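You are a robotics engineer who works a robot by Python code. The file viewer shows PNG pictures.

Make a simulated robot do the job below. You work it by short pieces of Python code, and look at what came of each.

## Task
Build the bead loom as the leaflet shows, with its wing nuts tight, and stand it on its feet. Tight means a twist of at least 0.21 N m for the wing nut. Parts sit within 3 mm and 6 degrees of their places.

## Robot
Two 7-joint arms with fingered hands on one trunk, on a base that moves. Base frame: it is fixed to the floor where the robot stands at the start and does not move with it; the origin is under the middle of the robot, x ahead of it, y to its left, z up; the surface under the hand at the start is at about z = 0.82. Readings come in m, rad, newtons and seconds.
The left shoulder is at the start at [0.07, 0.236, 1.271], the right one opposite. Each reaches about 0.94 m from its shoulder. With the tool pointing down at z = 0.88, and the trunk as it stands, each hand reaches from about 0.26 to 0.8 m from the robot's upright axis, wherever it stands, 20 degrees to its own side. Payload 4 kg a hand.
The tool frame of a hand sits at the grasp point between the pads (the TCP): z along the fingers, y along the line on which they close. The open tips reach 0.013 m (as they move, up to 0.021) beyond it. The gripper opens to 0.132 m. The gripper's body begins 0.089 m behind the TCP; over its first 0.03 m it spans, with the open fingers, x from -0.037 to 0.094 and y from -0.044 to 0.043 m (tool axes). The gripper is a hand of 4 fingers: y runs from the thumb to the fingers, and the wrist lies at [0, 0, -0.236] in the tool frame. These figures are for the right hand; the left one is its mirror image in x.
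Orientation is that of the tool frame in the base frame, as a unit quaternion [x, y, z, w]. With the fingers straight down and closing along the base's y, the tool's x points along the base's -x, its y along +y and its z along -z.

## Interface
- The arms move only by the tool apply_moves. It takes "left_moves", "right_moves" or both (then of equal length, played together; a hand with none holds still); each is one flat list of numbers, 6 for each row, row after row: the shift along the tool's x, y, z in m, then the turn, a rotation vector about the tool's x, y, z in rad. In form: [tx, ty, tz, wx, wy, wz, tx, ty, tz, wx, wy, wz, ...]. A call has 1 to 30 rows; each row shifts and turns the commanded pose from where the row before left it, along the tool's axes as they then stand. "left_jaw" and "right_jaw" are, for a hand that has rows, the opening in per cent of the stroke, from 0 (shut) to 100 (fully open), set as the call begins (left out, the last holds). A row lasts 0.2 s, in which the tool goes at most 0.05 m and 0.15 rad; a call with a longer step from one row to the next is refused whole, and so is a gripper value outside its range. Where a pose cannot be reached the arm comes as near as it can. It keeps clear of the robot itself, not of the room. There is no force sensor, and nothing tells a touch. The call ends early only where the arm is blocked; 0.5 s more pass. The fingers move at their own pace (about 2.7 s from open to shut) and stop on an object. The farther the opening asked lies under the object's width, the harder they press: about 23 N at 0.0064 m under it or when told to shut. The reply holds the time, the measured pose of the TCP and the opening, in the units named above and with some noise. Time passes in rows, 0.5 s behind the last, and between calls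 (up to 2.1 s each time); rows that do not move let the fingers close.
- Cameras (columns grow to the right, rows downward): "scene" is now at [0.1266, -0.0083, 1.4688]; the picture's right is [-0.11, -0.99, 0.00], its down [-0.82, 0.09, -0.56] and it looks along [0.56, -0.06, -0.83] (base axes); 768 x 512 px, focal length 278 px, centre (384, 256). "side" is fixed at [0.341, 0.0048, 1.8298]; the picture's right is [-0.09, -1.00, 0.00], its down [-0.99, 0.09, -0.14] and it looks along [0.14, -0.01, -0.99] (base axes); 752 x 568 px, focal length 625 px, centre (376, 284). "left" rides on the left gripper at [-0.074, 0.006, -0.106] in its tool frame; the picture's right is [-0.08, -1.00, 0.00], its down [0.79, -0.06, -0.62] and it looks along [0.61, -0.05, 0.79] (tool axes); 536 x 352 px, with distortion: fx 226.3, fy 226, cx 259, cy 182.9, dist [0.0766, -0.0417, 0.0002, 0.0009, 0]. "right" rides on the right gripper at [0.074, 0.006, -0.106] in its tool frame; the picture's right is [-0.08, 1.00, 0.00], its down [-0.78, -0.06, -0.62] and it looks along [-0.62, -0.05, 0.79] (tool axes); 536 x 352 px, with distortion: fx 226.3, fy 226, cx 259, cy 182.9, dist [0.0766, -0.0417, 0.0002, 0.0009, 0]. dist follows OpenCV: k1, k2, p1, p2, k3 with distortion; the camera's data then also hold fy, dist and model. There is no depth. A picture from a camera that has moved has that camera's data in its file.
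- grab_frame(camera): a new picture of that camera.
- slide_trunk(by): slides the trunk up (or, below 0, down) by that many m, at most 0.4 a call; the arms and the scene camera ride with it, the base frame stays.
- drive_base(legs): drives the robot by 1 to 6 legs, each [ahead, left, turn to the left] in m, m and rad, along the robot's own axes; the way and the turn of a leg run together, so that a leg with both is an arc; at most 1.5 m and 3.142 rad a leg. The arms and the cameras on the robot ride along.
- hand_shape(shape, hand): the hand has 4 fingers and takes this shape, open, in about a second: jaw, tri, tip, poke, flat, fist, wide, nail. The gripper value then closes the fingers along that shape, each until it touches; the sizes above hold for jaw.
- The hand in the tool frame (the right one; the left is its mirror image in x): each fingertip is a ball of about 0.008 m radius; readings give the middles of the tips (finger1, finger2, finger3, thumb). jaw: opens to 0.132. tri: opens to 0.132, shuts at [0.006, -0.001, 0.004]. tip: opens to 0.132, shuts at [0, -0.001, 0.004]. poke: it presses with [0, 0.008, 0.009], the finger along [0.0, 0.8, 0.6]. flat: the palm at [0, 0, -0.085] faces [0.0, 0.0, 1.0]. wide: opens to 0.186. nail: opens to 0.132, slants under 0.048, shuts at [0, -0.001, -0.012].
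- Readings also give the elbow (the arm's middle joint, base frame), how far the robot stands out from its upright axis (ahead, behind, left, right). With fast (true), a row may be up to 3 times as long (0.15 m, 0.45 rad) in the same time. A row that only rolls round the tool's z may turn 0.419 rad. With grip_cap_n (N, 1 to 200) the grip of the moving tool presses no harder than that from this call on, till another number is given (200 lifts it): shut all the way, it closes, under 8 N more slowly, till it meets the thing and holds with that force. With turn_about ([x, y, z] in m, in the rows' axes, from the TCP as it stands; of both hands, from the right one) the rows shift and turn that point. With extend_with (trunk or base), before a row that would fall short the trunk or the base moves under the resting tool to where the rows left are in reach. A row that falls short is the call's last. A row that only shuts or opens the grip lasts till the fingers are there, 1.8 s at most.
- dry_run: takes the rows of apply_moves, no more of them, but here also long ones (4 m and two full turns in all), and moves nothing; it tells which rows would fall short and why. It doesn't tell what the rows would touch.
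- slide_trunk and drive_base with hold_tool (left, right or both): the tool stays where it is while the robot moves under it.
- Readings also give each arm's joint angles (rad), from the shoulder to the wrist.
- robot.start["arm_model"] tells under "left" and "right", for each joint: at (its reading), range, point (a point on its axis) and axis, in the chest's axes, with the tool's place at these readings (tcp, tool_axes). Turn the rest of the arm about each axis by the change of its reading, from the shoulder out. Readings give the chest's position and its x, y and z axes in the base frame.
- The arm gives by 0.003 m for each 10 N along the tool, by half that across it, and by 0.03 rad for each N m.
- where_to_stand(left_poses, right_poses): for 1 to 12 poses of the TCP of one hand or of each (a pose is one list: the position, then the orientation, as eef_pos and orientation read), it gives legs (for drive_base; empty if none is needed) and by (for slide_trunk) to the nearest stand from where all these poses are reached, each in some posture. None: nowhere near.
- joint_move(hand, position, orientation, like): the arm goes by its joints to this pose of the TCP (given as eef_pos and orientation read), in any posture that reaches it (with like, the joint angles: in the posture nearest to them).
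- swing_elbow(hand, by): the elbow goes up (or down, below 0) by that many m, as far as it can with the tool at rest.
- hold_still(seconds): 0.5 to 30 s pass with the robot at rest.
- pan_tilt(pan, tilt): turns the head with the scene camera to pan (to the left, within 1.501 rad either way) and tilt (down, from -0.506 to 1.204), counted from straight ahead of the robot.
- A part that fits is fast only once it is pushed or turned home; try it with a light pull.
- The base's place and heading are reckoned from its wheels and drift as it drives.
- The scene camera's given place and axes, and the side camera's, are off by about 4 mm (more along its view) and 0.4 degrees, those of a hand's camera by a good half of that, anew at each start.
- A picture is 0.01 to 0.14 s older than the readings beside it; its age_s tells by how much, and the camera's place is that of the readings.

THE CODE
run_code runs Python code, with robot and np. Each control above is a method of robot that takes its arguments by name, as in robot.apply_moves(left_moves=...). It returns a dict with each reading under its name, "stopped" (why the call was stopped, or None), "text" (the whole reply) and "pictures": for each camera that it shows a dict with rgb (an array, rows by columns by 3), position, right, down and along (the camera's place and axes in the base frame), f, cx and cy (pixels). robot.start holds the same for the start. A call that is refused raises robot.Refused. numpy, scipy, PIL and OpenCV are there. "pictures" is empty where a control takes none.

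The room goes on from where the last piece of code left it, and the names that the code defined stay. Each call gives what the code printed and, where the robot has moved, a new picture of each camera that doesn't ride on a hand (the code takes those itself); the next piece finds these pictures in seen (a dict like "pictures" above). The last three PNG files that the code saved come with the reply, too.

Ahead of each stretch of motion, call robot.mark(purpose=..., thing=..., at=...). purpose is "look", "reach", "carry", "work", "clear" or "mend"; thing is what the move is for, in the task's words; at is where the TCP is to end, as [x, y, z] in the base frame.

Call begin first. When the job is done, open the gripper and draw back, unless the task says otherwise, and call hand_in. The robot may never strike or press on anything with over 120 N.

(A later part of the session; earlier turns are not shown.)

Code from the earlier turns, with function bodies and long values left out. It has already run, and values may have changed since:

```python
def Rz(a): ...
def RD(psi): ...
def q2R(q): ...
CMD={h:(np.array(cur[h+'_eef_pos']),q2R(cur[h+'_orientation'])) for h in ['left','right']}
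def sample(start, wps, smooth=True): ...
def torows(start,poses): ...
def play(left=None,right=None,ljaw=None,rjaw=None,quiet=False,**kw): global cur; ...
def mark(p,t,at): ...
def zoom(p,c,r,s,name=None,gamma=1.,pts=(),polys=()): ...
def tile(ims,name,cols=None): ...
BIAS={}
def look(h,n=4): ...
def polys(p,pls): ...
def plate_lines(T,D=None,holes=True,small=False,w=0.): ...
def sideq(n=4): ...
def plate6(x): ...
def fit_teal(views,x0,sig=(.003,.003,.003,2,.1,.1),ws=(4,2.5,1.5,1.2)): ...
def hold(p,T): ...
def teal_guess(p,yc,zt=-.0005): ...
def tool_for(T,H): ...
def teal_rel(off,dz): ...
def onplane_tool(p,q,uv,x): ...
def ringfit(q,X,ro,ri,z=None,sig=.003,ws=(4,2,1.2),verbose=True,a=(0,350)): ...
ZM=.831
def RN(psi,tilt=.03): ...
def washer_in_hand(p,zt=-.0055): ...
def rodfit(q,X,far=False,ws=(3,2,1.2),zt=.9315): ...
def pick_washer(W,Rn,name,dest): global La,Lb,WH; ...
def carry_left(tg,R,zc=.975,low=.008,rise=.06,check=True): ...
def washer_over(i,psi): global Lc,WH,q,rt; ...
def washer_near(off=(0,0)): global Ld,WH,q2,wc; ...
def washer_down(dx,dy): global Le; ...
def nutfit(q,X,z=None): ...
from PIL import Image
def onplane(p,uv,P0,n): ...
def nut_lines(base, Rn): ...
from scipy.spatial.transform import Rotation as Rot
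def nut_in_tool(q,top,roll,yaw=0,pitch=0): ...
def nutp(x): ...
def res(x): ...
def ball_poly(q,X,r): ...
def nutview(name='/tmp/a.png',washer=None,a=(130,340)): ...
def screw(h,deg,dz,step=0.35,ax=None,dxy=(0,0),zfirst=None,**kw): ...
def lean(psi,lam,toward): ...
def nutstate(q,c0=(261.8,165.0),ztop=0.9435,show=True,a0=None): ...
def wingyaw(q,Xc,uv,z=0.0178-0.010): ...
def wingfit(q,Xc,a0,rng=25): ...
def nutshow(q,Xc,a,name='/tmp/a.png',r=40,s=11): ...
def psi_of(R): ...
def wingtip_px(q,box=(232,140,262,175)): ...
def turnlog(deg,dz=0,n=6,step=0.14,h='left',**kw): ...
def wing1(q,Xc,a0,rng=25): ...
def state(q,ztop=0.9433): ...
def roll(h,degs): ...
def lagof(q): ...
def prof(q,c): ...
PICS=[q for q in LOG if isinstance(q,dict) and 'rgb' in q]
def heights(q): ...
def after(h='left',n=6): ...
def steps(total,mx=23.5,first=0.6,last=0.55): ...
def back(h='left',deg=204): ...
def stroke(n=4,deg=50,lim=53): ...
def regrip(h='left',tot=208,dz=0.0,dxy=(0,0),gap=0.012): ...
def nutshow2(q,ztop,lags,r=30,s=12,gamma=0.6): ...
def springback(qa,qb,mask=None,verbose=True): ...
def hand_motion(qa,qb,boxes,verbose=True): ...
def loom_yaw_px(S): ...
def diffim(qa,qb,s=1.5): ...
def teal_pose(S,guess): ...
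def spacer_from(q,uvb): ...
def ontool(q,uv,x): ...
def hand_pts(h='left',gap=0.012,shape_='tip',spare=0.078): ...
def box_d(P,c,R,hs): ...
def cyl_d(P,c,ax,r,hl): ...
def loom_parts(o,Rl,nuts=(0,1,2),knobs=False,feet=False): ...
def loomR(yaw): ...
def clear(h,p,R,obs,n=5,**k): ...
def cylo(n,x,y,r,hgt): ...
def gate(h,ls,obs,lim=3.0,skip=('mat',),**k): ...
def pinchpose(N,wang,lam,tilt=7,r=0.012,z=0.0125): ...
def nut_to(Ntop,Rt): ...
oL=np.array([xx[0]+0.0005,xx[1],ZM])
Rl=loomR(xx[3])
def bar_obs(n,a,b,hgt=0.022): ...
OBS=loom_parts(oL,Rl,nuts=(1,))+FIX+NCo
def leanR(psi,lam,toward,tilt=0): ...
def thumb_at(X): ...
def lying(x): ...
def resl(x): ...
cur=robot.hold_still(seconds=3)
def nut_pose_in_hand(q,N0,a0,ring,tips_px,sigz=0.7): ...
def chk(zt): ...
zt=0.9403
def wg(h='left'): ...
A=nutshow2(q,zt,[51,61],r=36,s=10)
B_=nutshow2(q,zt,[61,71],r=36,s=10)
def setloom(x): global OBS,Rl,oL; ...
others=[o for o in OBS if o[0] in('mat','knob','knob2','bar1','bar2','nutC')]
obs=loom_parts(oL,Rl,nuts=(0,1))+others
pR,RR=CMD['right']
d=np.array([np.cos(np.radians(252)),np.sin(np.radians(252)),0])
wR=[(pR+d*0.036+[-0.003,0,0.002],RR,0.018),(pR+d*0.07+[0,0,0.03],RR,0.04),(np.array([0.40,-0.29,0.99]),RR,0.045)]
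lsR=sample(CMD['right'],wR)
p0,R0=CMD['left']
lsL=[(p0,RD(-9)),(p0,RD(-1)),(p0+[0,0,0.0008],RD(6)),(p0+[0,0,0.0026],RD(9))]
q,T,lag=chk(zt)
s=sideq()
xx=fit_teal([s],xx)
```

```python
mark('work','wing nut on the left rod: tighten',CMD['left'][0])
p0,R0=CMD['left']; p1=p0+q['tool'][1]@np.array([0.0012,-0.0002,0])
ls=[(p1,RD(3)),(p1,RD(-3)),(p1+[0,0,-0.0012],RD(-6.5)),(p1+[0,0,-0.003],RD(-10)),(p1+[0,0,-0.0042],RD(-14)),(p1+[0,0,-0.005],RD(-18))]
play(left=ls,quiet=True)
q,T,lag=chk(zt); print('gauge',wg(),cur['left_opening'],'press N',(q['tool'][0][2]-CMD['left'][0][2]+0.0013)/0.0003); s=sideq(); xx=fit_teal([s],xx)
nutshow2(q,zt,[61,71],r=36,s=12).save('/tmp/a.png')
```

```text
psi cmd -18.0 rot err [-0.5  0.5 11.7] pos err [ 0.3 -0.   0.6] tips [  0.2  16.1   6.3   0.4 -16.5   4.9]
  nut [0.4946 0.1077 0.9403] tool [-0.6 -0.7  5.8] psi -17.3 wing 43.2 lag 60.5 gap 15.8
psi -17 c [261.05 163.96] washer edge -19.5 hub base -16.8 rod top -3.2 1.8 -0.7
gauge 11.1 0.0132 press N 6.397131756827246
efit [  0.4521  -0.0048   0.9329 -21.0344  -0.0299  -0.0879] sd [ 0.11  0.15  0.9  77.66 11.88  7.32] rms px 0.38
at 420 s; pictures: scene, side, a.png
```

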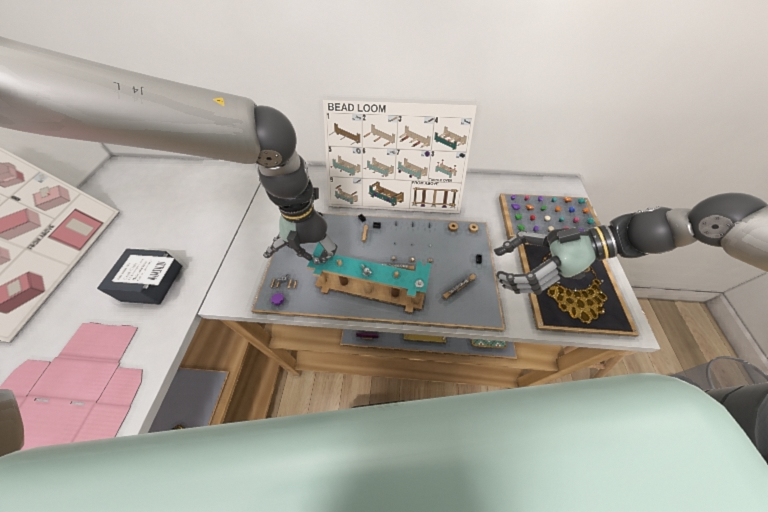

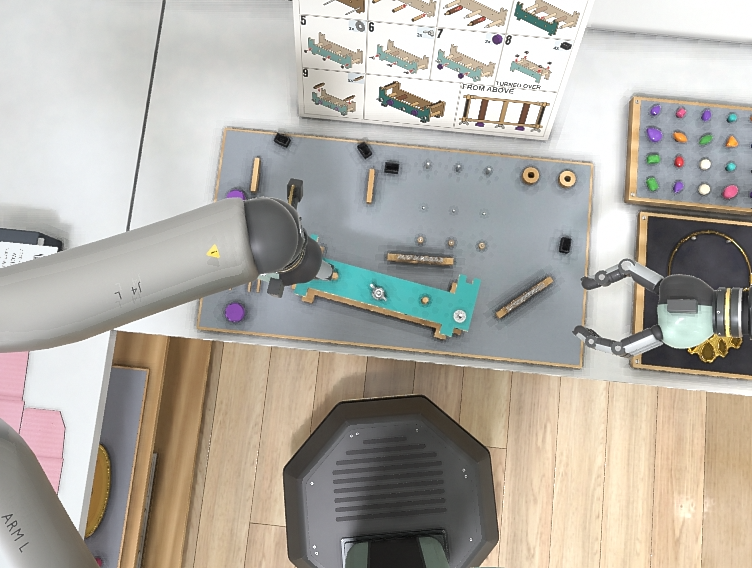

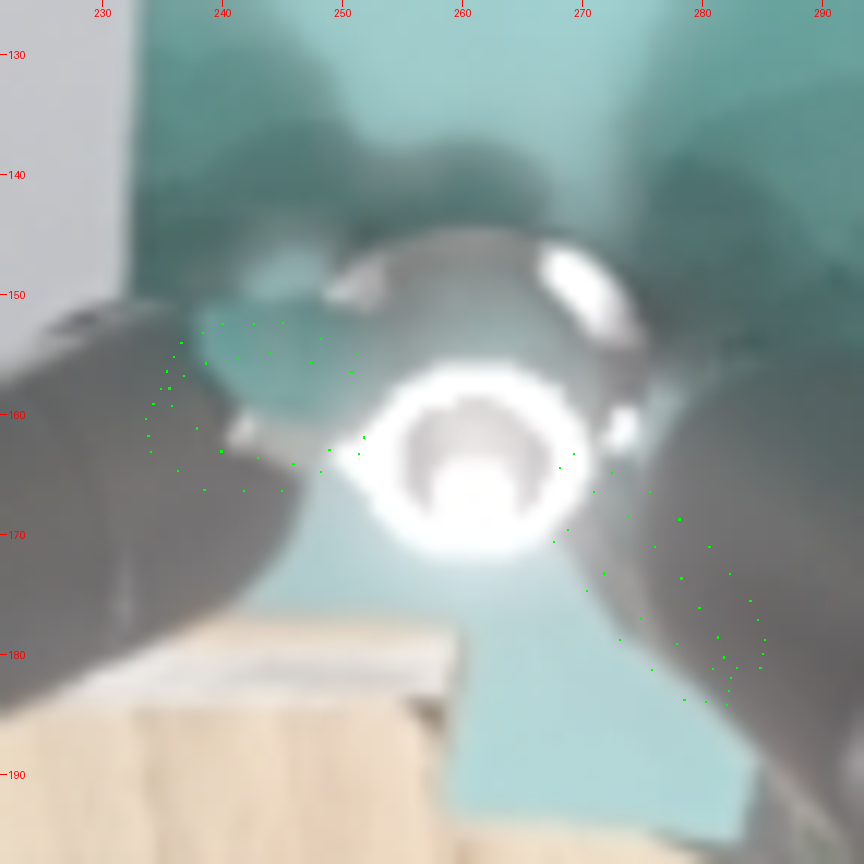

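```python
p1,R0=CMD['left']
ls=[(p1+[0,0,-0.0005],RD(-22)),(p1+[0,0,-0.0009],RD(-26)),(p1+[0,0,-0.0012],RD(-30)),(p1+[0,0,-0.0015],RD(-34))]
play(left=ls,quiet=True)
q,T,lag=chk(zt); print('gauge',wg(),cur['left_opening'],'press N',(q['tool'][0][2]-CMD['left'][0][2]+0.0013)/0.0003); s=sideq(); xx=fit_teal([s],xx)
nutshow2(q,zt,[61,71],r=36,s=12).save('/tmp/a.png')
```

```text
psi cmd -34.0 rot err [-0.1  0.3  4.9] pos err [-0.1 -1.1  0.4] tips [ -0.3  12.6   5.    0.1 -18.    3.9]
  nut [0.4917 0.104  0.9403] tool [-0.1 -4.   4.1] psi -33.7 wing 24.3 lag 58.0 gap 13.8
psi -34 c [266.68 166.59] washer edge -19.7 hub base -17.3 rod top -3.2 1.3 -0.95
gauge 4.9 0.0123 press N 5.670648897098226
efit [  0.4531  -0.0029   0.9422 -23.7546  -0.1377  -0.2044] sd [  0.4    0.24   3.67 137.26  13.42  14.28] rms px 0.36
at 421 s; pictures: scene, side, a.png
```

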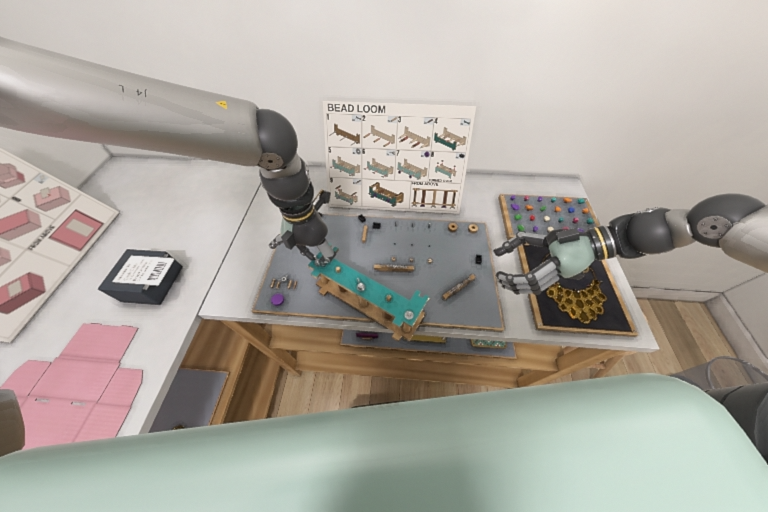

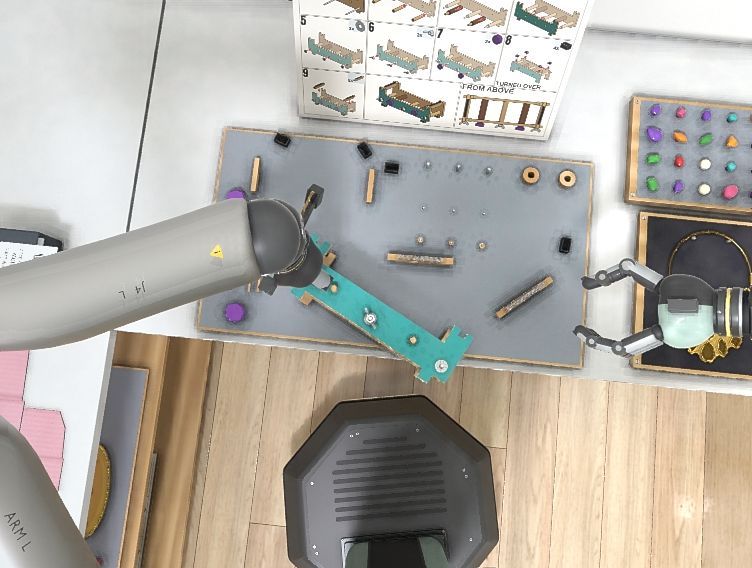

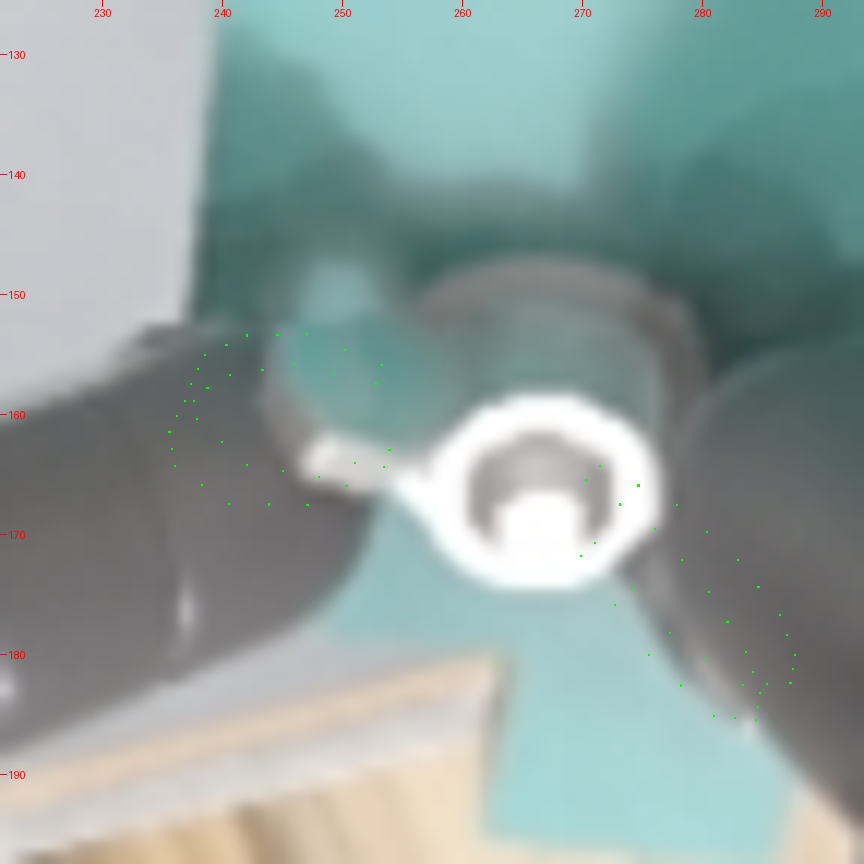

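```python
s=sideq(); xx=fit_teal([s],np.array([0.414,0.011,0.9302,-40.3,0,0])); xx=fit_teal([s],np.r_[xx[:2],0.9305,xx[3],0,0],sig=(.003,.003,.0005,2,.02,.02)); setloom(xx)
print(oL-0.122*Rl[:,0],oL+0.122*Rl[:,0])
zoom(s,(380,315),100,4,'/tmp/a.png',polys=polys(s,plate_lines(plate6(xx),small=True)))
LR=oL-0.122*Rl[:,0]
def Lp(u,v,z,o=None,R=None):
    o=oL if o is None else o; R=Rl if R is None else R
    p=o+R@np.array([u,v,0])*1e-3; p[2]=z; return p
yaw=xx[3]; Rg=RD(yaw+90); pg=Lp(62,15.5,0.9305)
obs=loom_parts(oL,Rl,nuts=(0,1))+others
wR=[(pg+[0,-0.02,0.055],Rg,0.045),(pg+[0,0,0.02],Rg,0.025),(pg,Rg,0.012)]
lsR=sample(CMD['right'],wR)
for p,R in lsR: print(p,clear('right',p,R,obs,2,gap=0.075,shape_='jaw'))
def arcpts(h,c,deg,step=2.5):
    p0,R0=CMD[h]; n=int(np.ceil(abs(deg)/step)); out=[]
    for i in range(1,n+1):
        Q=Rz(deg*i/n); d=p0-c; out.append((np.array([*(c+Q@d)[:2],p0[2]]),Q@R0))
    return out
print(robot.dry_run(right_moves=torows(CMD['right'],lsR))['text'],BIAS['right'])
```

```text
efit [  0.4163   0.0097   0.9346 -38.4818   0.0557  -0.0507] sd [ 0.08  0.13  0.86 47.53 15.19  8.68] rms px 0.39
efit [  0.4163   0.0091   0.932  -38.3759   0.0339  -0.0141] sd [ 0.09  0.12  0.69 47.88 15.67  8.04] rms px 0.39
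[0.492  0.1048 0.831 ] [ 0.3405 -0.0865  0.831 ]
[ 0.3987 -0.2624  0.9894] [(np.float64(115.0), 'teal post', [-23.0, 47.0, 4.0]), (np.float64(123.8), 'bar2', [-0.0, -48.0, 4.0])]
[ 0.3975 -0.2348  0.9889] [(np.float64(90.5), 'teal post', [-23.0, 47.0, 4.0]), (np.float64(102.5), 'teal', [-23.0, 47.0, 4.0])]
[ 0.3962 -0.2072  0.9883] [(np.float64(71.0), 'teal post', [-23.0, 47.0, 4.0]), (np.float64(79.4), 'teal', [-23.0, 47.0, 4.0])]
[ 0.395  -0.1796  0.9878] [(np.float64(55.6), 'teal post', [-0.0, 47.0, 4.0]), (np.float64(60.2), 'teal', [-0.0, 47.0, 4.0])]
[ 0.3937 -0.1519  0.9872] [(np.float64(46.5), 'teal post', [23.0, 47.0, 4.0]), (np.float64(47.3), 'teal', [23.0, 47.0, 4.0])]
[ 0.3925 -0.1243  0.9866] [(np.float64(36.1), 'rod2', [-0.0, 47.0, 4.0]), (np.float64(40.3), 'teal', [23.0, 47.0, 4.0])]
[ 0.3912 -0.0967  0.9861] [(np.float64(29.2), 'rod2', [23.0, 47.0, 4.0]), (np.float64(36.8), 'pin', [-23.0, 47.0, 4.0])]
[ 0.3902 -0.0726  0.9821] [(np.float64(32.6), 'rod2', [23.0, 47.0, 4.0]), (np.float64(34.5), 'pin', [-0.0, 47.0, 4.0])]
[ 0.3899 -0.0591  0.968 ] [(np.float64(25.4), 'teal', [-0.0, 47.0, 4.0]), (np.float64(25.7), 'teal tab', [23.0, 47.0, 4.0])]
[ 0.3899 -0.0511  0.952 ] [(np.float64(12.5), 'teal', [-0.0, 47.0, 4.0]), (np.float64(14.1), 'teal tab', [23.0, 47.0, 4.0])]
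[ 0.3899 -0.0491  0.9405] [(np.float64(6.1), 'teal', [-0.0, 47.0, 4.0]), (np.float64(8.8), 'teal tab', [23.0, 47.0, 4.0])]
[ 0.3899 -0.0491  0.9325] [(np.float64(5.1), 'teal', [-0.0, 47.0, 4.0]), (np.float64(7.7), 'teal tab', [23.0, 49.0, 1.0])]
[ 0.3899 -0.0491  0.9305] [(np.float64(5.1), 'teal', [-0.0, 47.0, 4.0]), (np.float64(7.7), 'teal tab', [23.0, 49.0, 1.0])]
every row is in reach
right fingertips at the last pose, as now bent (base frame): [[0.351, -0.045, 0.926], [0.365, -0.027, 0.926], [0.38, -0.009, 0.925], [0.418, -0.069, 0.928]] (array([-0.0009,  0.    ,  0.0001]), array([[ 1.    ,  0.0016,  0.0012],
       [-0.0016,  1.    ,  0.0008],
       [-0.0012, -0.0008,  1.    ]]))
at 421 s; pictures: scene, side, a.png
```

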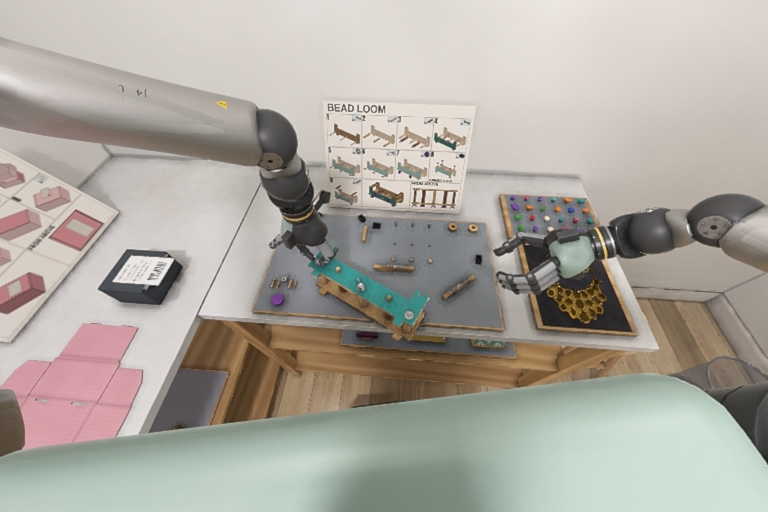

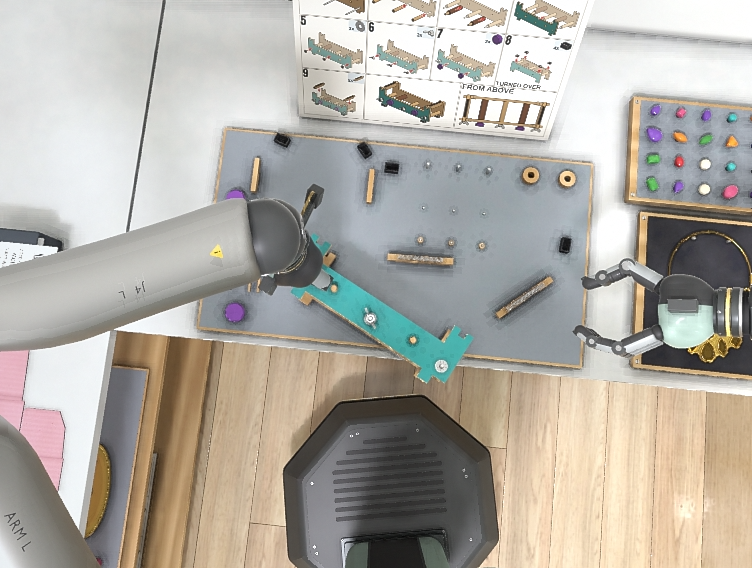

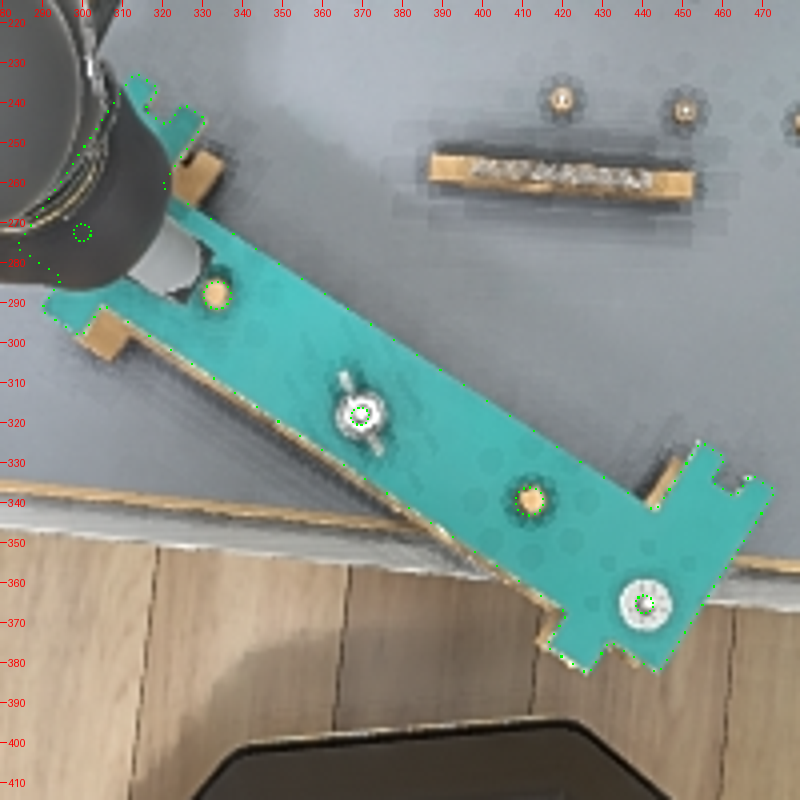

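```python
mark('mend','swing the loom back onto the mat, against the held wing nut',pg)
gate('right',lsR,obs,3.0,gap=0.075,shape_='jaw')
play(right=lsR,rjaw=0.075,quiet=True)
LRm=np.array([0.4925,0.1055,0.93])
play(right=arcpts('right',LRm,11.5,2.3),quiet=True)
q,T,lag=chk(zt); print('gauge',wg(),cur['left_opening']); s=sideq(); 
c=LRm+Rz(10)@(oL-LRm); xx=fit_teal([s],np.r_[c[:2],0.931,-28.4,0,0],sig=(.003,.003,.0005,2,.02,.02))
nutshow2(q,zt,[61,71],r=36,s=12).save('/tmp/a.png')
```

```text
rows 13 worst (np.float64(5.1), 'teal', [-0.0, 47.0, 4.0])
  psi cmd -34.0 rot err [3.4 2.1 9.2] pos err [-0.5  0.4 -1. ] tips [  0.3  15.    4.3   0.1 -16.8   4. ]
  nut [0.4976 0.1052 0.9403] tool [-5.6 -0.8  2.7] psi -33.5 wing 8.0 lag 41.5 gap 15.0
psi -33 c [262.   159.53] washer edge -25.8 hub base -15.2 rod top -2.9 0.0 -1.45
gauge 9.3 0.0138
efit [  0.4331   0.002    0.9345 -28.0411   0.0248  -0.0621] sd [ 0.1   0.16  0.96 65.36 14.15  9.76] rms px 0.46
at 426 s; pictures: scene, side, a.png
```

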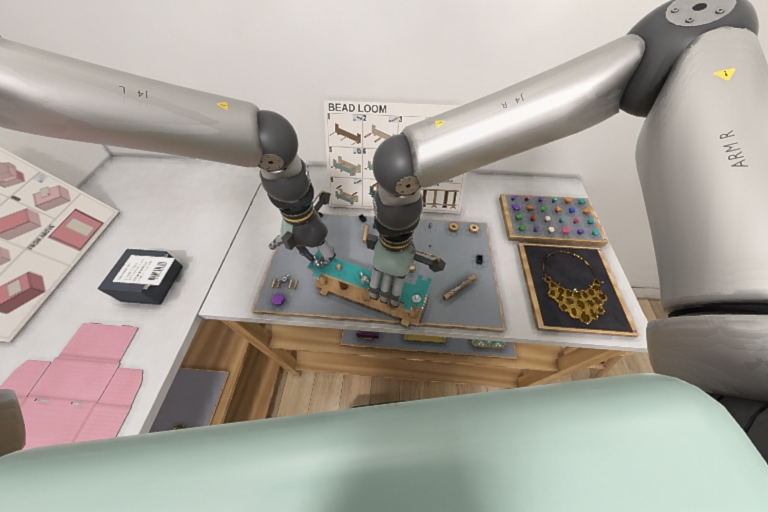

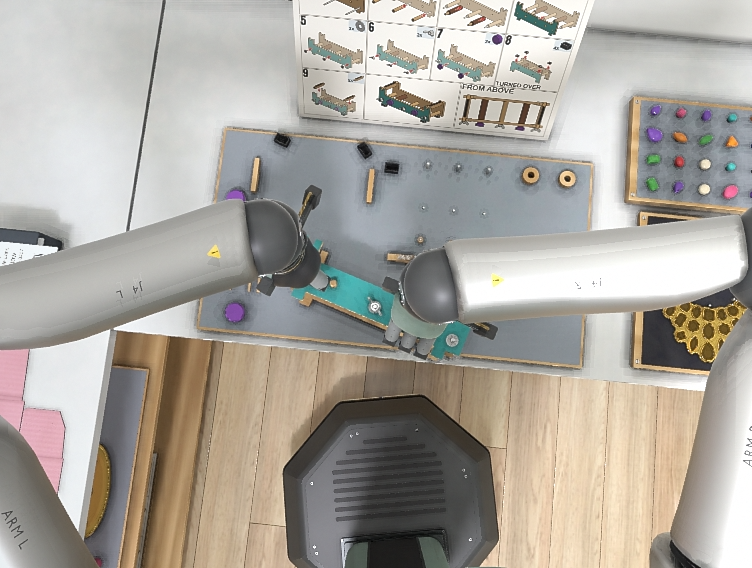

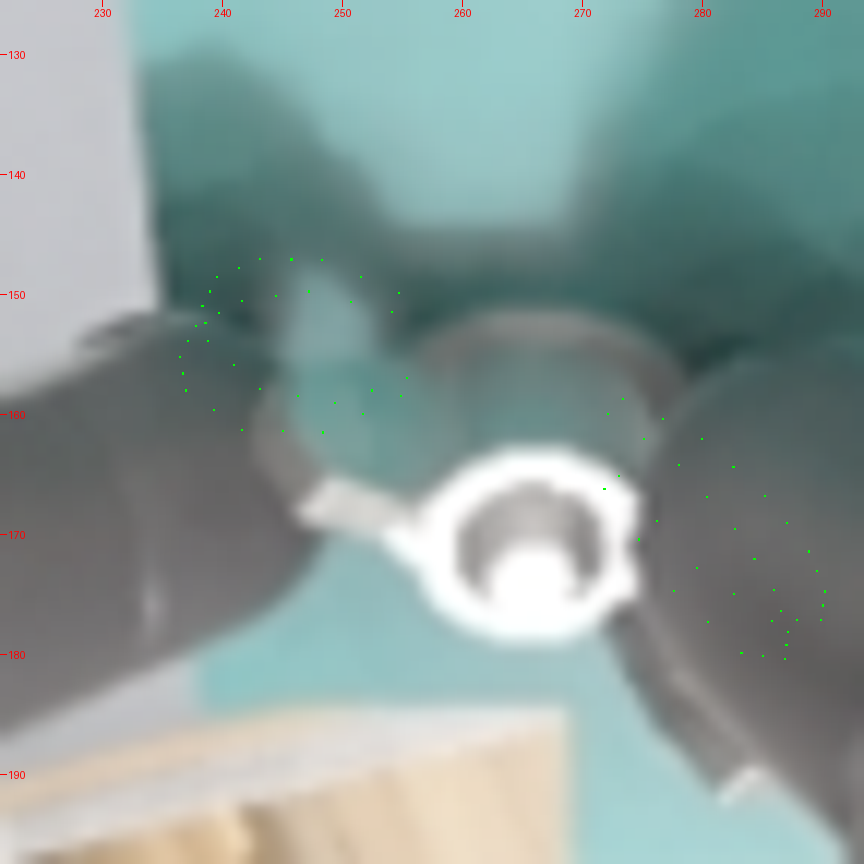

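```python
play(right=arcpts('right',LRm,9.2,2.3),quiet=True)
q=after('left',6); Xc,T,c=nutstate(q,(266,171),zt); print('gauge',wg(),cur['left_opening']); s=sideq(); 
cc=LRm+Rz(9)@(np.array([xx[0],xx[1],0.93])-LRm); xx=fit_teal([s],np.r_[cc[:2],0.931,-19,0,0],sig=(.003,.003,.0005,2,.02,.02))
ps=psi_of(q['tool'][1]); pls=[]
for l in (55,65):
    d=Rot.from_euler('z',ps+l,degrees=True).as_matrix(); pls+=[nut_lines(Xc-[0,0,0.01],d)[k] for k in (0,2)]
zoom(q,(262,168),36,12,'/tmp/a.png',gamma=0.6,polys=polys(q,[np.concatenate([np.linspace(p[i],p[i+1],3) for i in range(len(p)-1)]) for p in pls]))
```

```text
psi cmd -34.0 rot err [ 0.7  2.1 10.9] pos err [-0.1 -0.2 -0.6] tips [  0.5  15.4   5.2   0.1 -16.8   4. ]
ring px [267.54 173.16] r 9.24 world [0.4878 0.1064 0.9403] tool mm [ 3.85 -4.91  3.15] | hand rot err mrad [ 0.7  2.1 10.9] pos err [-0.1 -0.2 -0.6] tips [  0.5  15.4   5.2   0.1 -16.8   4. ]
gauge 11.3 0.0147
efit [  0.4499  -0.0069   0.9309 -18.8745  -0.0365  -0.0553] sd [ 0.09  0.14  0.44 74.11 11.62  7.87] rms px 0.44
at 427 s; pictures: scene, side, a.png
```

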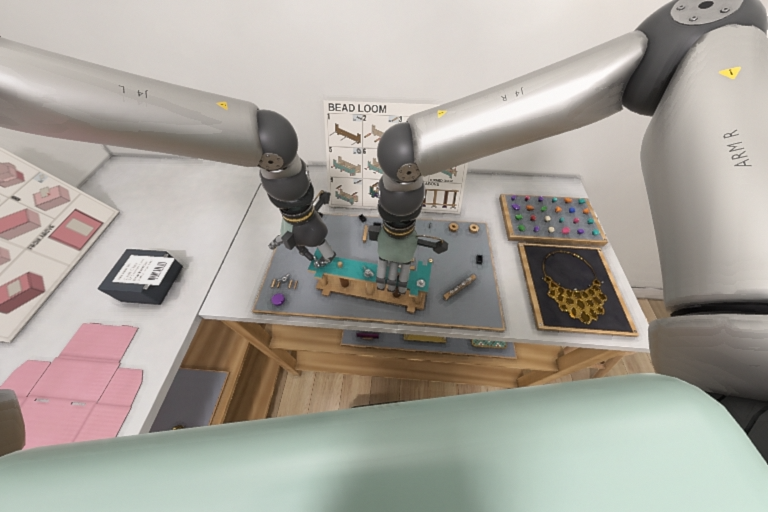

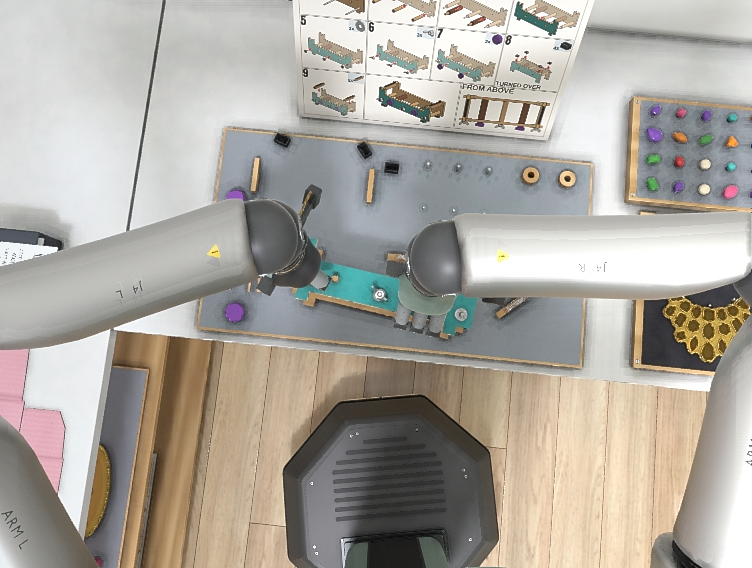

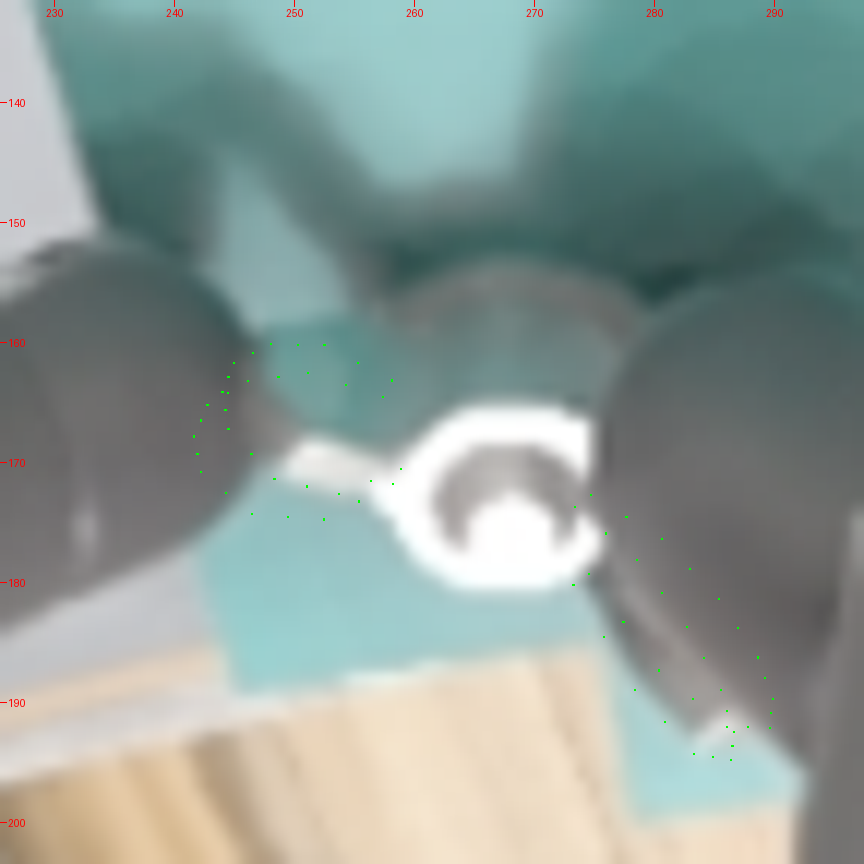

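```python
mark('work','wing nut on the left rod: check it is tight',CMD['left'][0])
setloom(xx)
p0,R0=CMD['left']; d=q['tool'][1]@np.array([0.0038,-0.0035,0]); d[2]=0.9485-p0[2]
play(left=[(p0,R0),(p0+d*0.3,RD(-28)),(p0+d*0.7,RD(-20)),(p0+d,RD(-12))],ljaw=0.034,quiet=True)
q=after('left',6); Xc,T,c=nutstate(q,(262,164.5),zt); a=wingfit(q,Xc,23,25); print('wing',a); A=nutshow(q,Xc,a,None,s=10)
A.save('/tmp/a.png')
```

```text
psi cmd -12.0 rot err [-0.7  5.8  3.6] pos err [-0.4  0.6 -0.9] tips [ -0.1  25.    4.4   0.2 -26.9   4.2]
ring px [261.42 165.48] r 9.51 world [0.4867 0.1075 0.9403] tool mm [ 1.42 -1.1   7.27] | hand rot err mrad [-0.7  5.8  3.6] pos err [-0.4  0.6 -0.9] tips [ -0.1  25.    4.4   0.2 -26.9   4.2]
wing 26.5
at 430 s; pictures: scene, side, a.png
```

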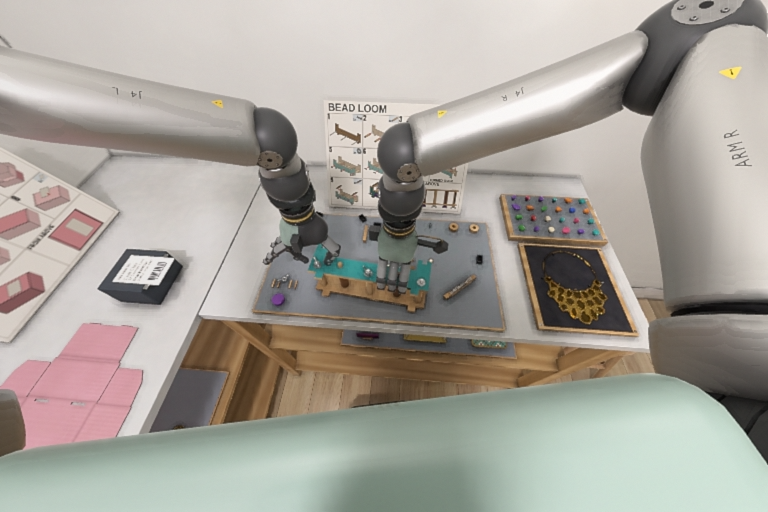

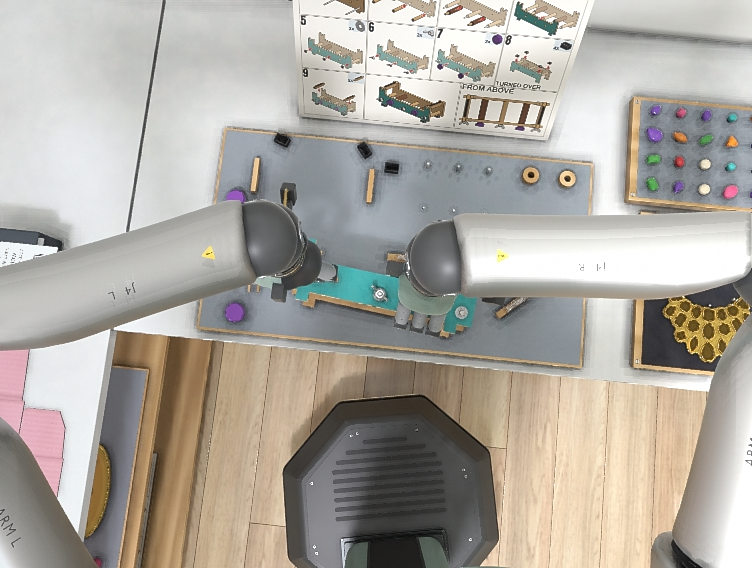

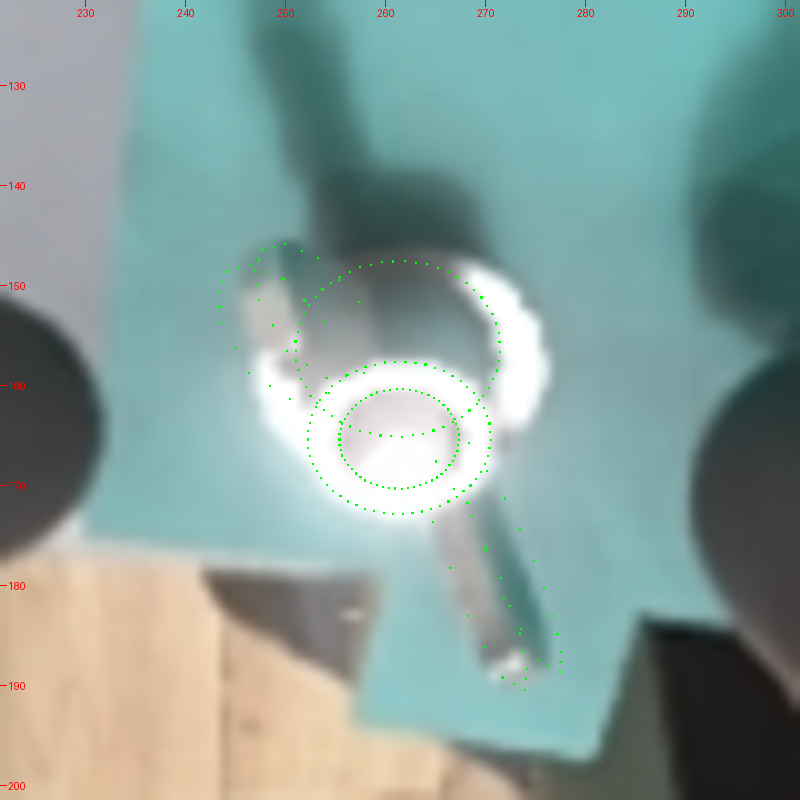

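```python
p0,R0=CMD['left']; d=q['tool'][1]@np.array([0.0011,0.0001,0]); d[2]=0
play(left=[(p0+d*0.6,RD(-13)),(p0+d,RD(-15))],ljaw=0.013,quiet=True)
play(left=[(p0+d,RD(a)) for a in (-22,-30,-36,-41,-45)],quiet=True)
q,T,lag=chk(zt); print('gauge',wg(),cur['left_opening']); s=sideq(); xx=fit_teal([s],xx,sig=(.003,.003,.0005,2,.02,.02))
def nutshow3(q,c0,ztop,lags,r=36,s=12,name='/tmp/a.png'):
    Xc,T,c=nutstate(q,c0,ztop,show=False); ps=psi_of(q['tool'][1]); pls=[]
    for l in lags:
        d=Rot.from_euler('z',ps+l,degrees=True).as_matrix(); pls+=[nut_lines(Xc-[0,0,0.01],d)[k] for k in (0,2)]
    return zoom(q,(260,164),r,s,name,gamma=0.6,polys=polys(q,[np.concatenate([np.linspace(p[i],p[i+1],3) for i in range(len(p)-1)]) for p in pls]))
_=nutshow3(q,(261.5,164.5),zt,[61,71])
```

```text
psi cmd -45.0 rot err [4.8 4.7 5.4] pos err [ 0.5 -0.1 -0.6] tips [ -0.2  12.1   5.    0.3 -14.2   2.4]
  nut [0.4881 0.1071 0.9403] tool [-0.6 -0.7  7.6] psi -44.7 wing -0.7 lag 44.0 gap 9.5
psi -45 c [261.03 162.32] washer edge -19.7 hub base -16.9 rod top -3.4 2.5 -0.45
gauge 5.8 0.0114
efit [  0.4508  -0.0075   0.9306 -18.5368  -0.0341  -0.0335] sd [ 0.1   0.16  0.53 88.15 10.65  9.11] rms px 0.41
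at 432 s; pictures: scene, side, a.png
```

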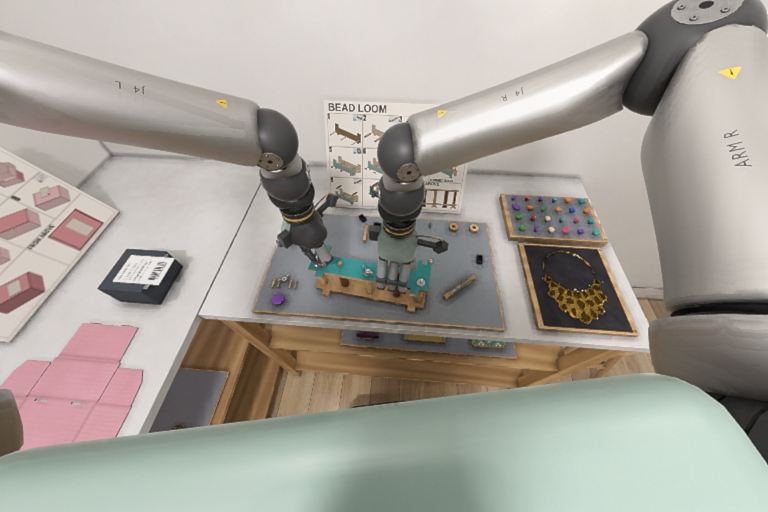

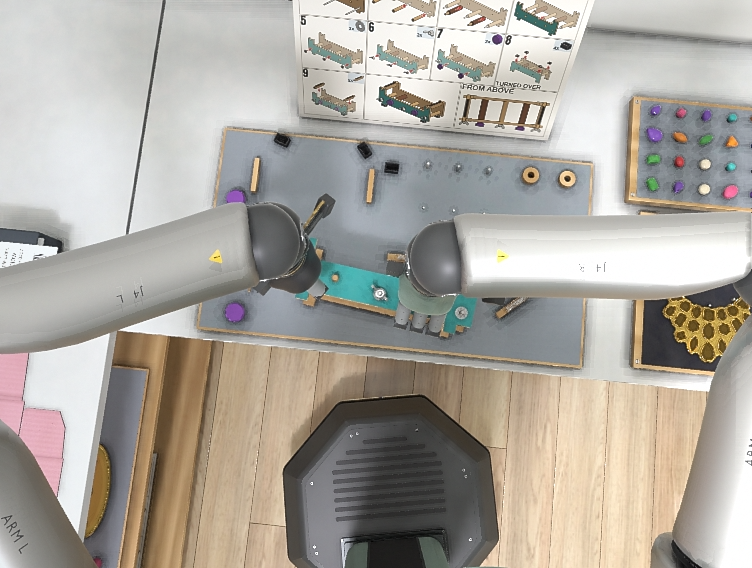

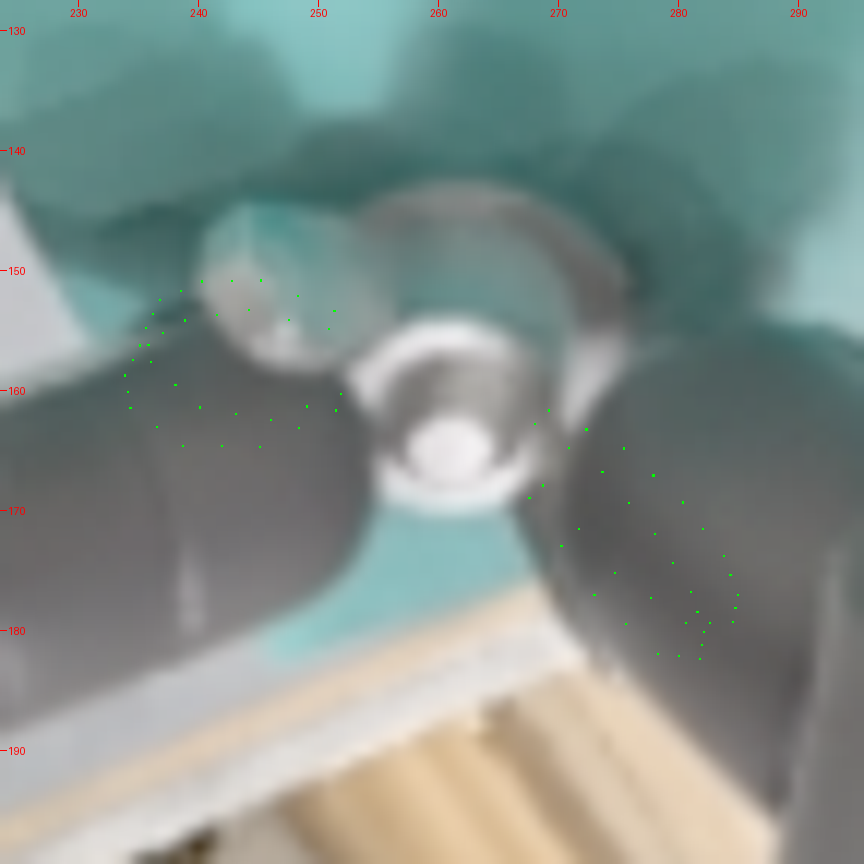

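```python
p0,R0=CMD['left']
lsr=arcpts('right',LRm,-2.6,1.3)
play(right=lsr,left=[(p0,RD(a)) for a in (-47,-51,-56,-60,-63)],quiet=True)
q,T,lag=chk(zt); print('gauge',wg(),cur['left_opening']); s=sideq(); x2=fit_teal([s],xx+[-0.004,0.001,0,-2,0,0],sig=(.003,.003,.0005,2,.02,.02))
_=nutshow3(q,(261.5,164.5),zt,[51,61])
```

```text
psi cmd -63.0 rot err [4.2 5.  5.7] pos err [ 0.2 -0.4 -1.5] tips [ -0.1  12.5   5.3  -0.2 -15.3   4.4]
  nut [0.4876 0.1066 0.9403] tool [-0.8 -0.7  6.7] psi -62.7 wing -5.7 lag 57.0 gap 11.0
psi -63 c [261.07 162.82] washer edge -20.1 hub base -17.8 rod top -4.4 3.5 -0.45
gauge 8.4 0.0124
efit [  0.4494  -0.0071   0.9304 -21.4272  -0.1495  -0.1303] sd [ 0.11  0.12  0.49 77.49 10.19  4.94] rms px 0.48
at 433 s; pictures: scene, side, a.png
```

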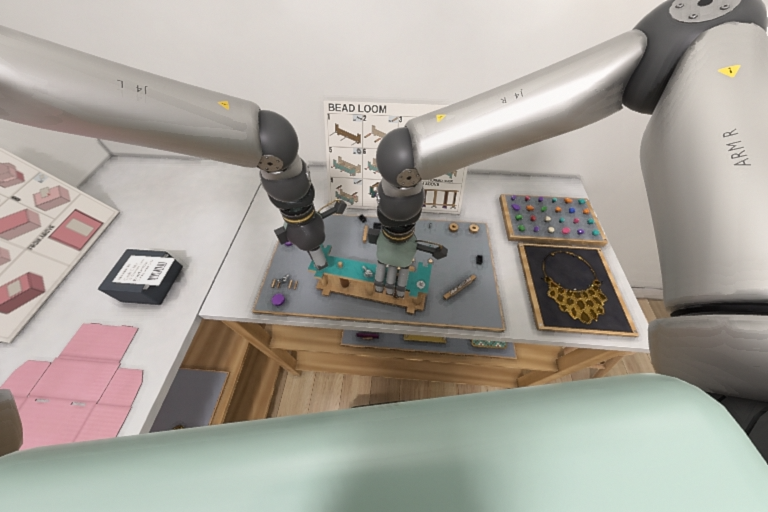

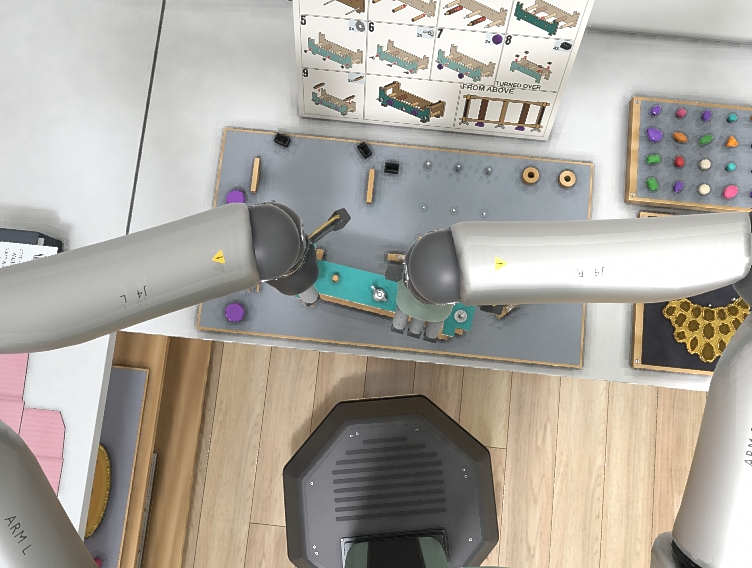

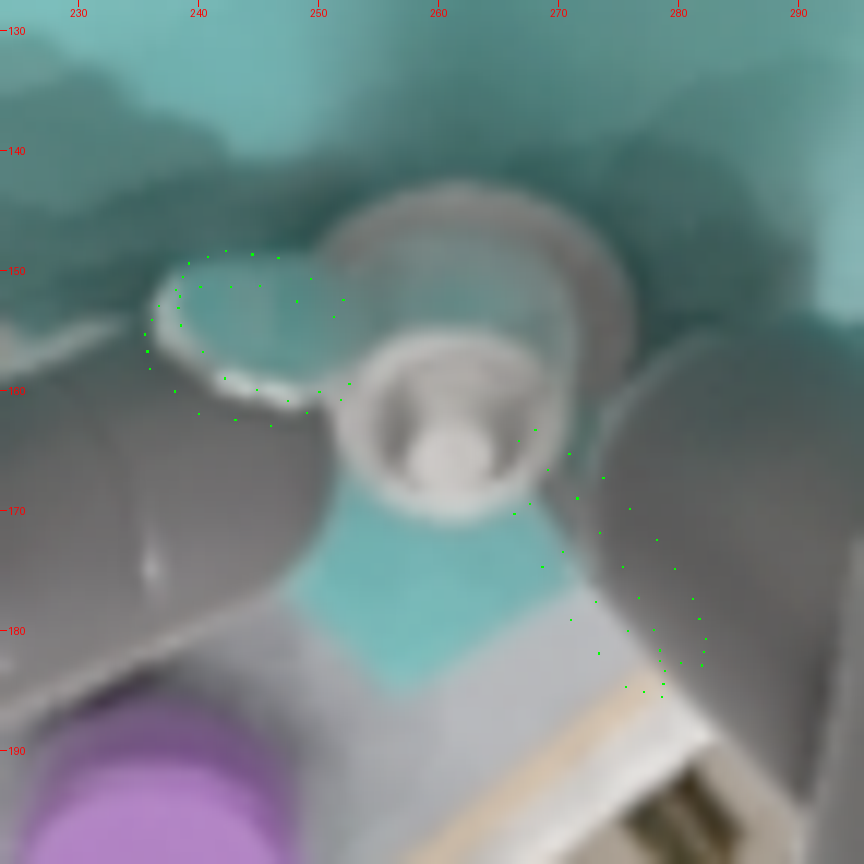

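```python
qs=PICS[-3:]
res=[]
for k,p in enumerate(qs):
    for y0 in (-18.5,-20.5):
        x0=np.r_[(np.array([0.4878,0.1068])+0.122*loomR(y0)[:2,0]),0.9305,y0,0,0]
        x=fit_teal([p],x0,sig=(.003,.003,.0005,2,.02,.02))
    res.append(x)
ims=[]
for p,x in zip(qs,res):
    ims.append(zoom(p,(268,120),(130,110),3,None,gamma=0.8,polys=polys(p,plate_lines(plate6(x),small=True))))
tile(ims,'/tmp/a.png',3)
qr=look('right',3); Image.fromarray(qr['rgb']).resize((1072,704)).save('/tmp/b.png')
```

```text
efit [  0.4503  -0.0079   0.9302 -17.2207  -0.0064  -0.0027] sd [ 0.08  0.05  0.15 37.2   3.54  1.57] rms px 0.26
efit [  0.4462  -0.0076   0.9314 -19.9283  -0.0001   0.0012] sd [ 0.18  0.08  0.24 81.04  5.98  2.56] rms px 0.31
efit [  0.4508  -0.0083   0.9307 -17.5781   0.0083  -0.0042] sd [ 0.05  0.06  0.07 34.39  3.36  1.19] rms px 0.30
efit [  0.446   -0.0074   0.9306 -20.3246   0.0563   0.0261] sd [ 0.06  0.06  0.08 48.37  4.97  1.26] rms px 0.34
efit [  0.4477  -0.0075   0.9307 -19.0097   0.0048  -0.0058] sd [ 0.09  0.08  0.19 53.47  3.14  1.83] rms px 0.21
efit [  0.4476  -0.0075   0.9306 -19.0409   0.0054  -0.0051] sd [ 0.09  0.08  0.19 53.41  3.16  1.84] rms px 0.21
at 433 s; pictures: b.png
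```

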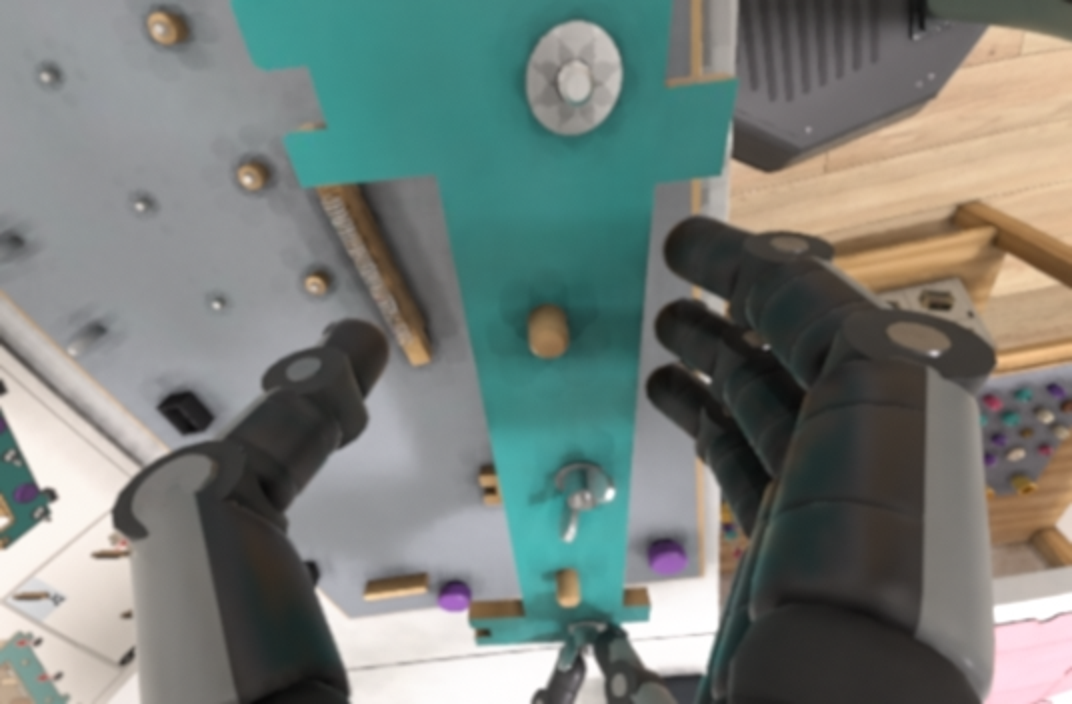

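```python
qa=q; xa=res[2]
p0,R0=CMD['left']
play(right=arcpts('right',LRm,-4.5,2.3),left=[(p0,RD(a)) for a in (-63,-64,-66,-68)],quiet=True)
q,T,lag=chk(zt); print('gauge',wg(),cur['left_opening'])
for y0 in (-19.5,-21.5,-24):
    x0=np.r_[(np.array([0.4878,0.1068])+0.122*loomR(y0)[:2,0]),0.9305,y0,0,0]
    x=fit_teal([q],x0,sig=(.003,.003,.0005,2,.02,.02))
tile([nutshow3(qa,(261.5,163.5),zt,[51,61],name=None),nutshow3(q,(261.5,163.5),zt,[51,61],name=None)],'/tmp/a.png')
```

```text
psi cmd -68.0 rot err [ 4.2  2.4 10. ] pos err [ 0.4 -0.7 -1.2] tips [ -0.1  14.2   5.1  -0.2 -15.3   4.4]
  nut [0.4881 0.1067 0.9403] tool [-0.6 -0.3  7. ] psi -67.4 wing -30.9 lag 36.5 gap 12.7
psi -67 c [260.32 162.71] washer edge -20.1 hub base -17.8 rod top -4.6 2.1 -1.25
gauge 10.3 0.0127
efit [  0.4484  -0.0077   0.9311 -18.87     0.0094  -0.0079] sd [ 0.13  0.11  0.29 73.87  3.57  2.52] rms px 0.24
efit [  0.4427  -0.0062   0.9331 -21.6316  -0.0114  -0.0169] sd [  0.24   0.15   0.49 130.96   6.17   4.42] rms px 0.37
efit [  0.4418  -0.0058   0.9343 -22.1781   0.0034  -0.0246] sd [  0.27   0.15   0.47 144.31   5.81   4.33] rms px 0.34
at 435 s; pictures: scene, side, a.png
```

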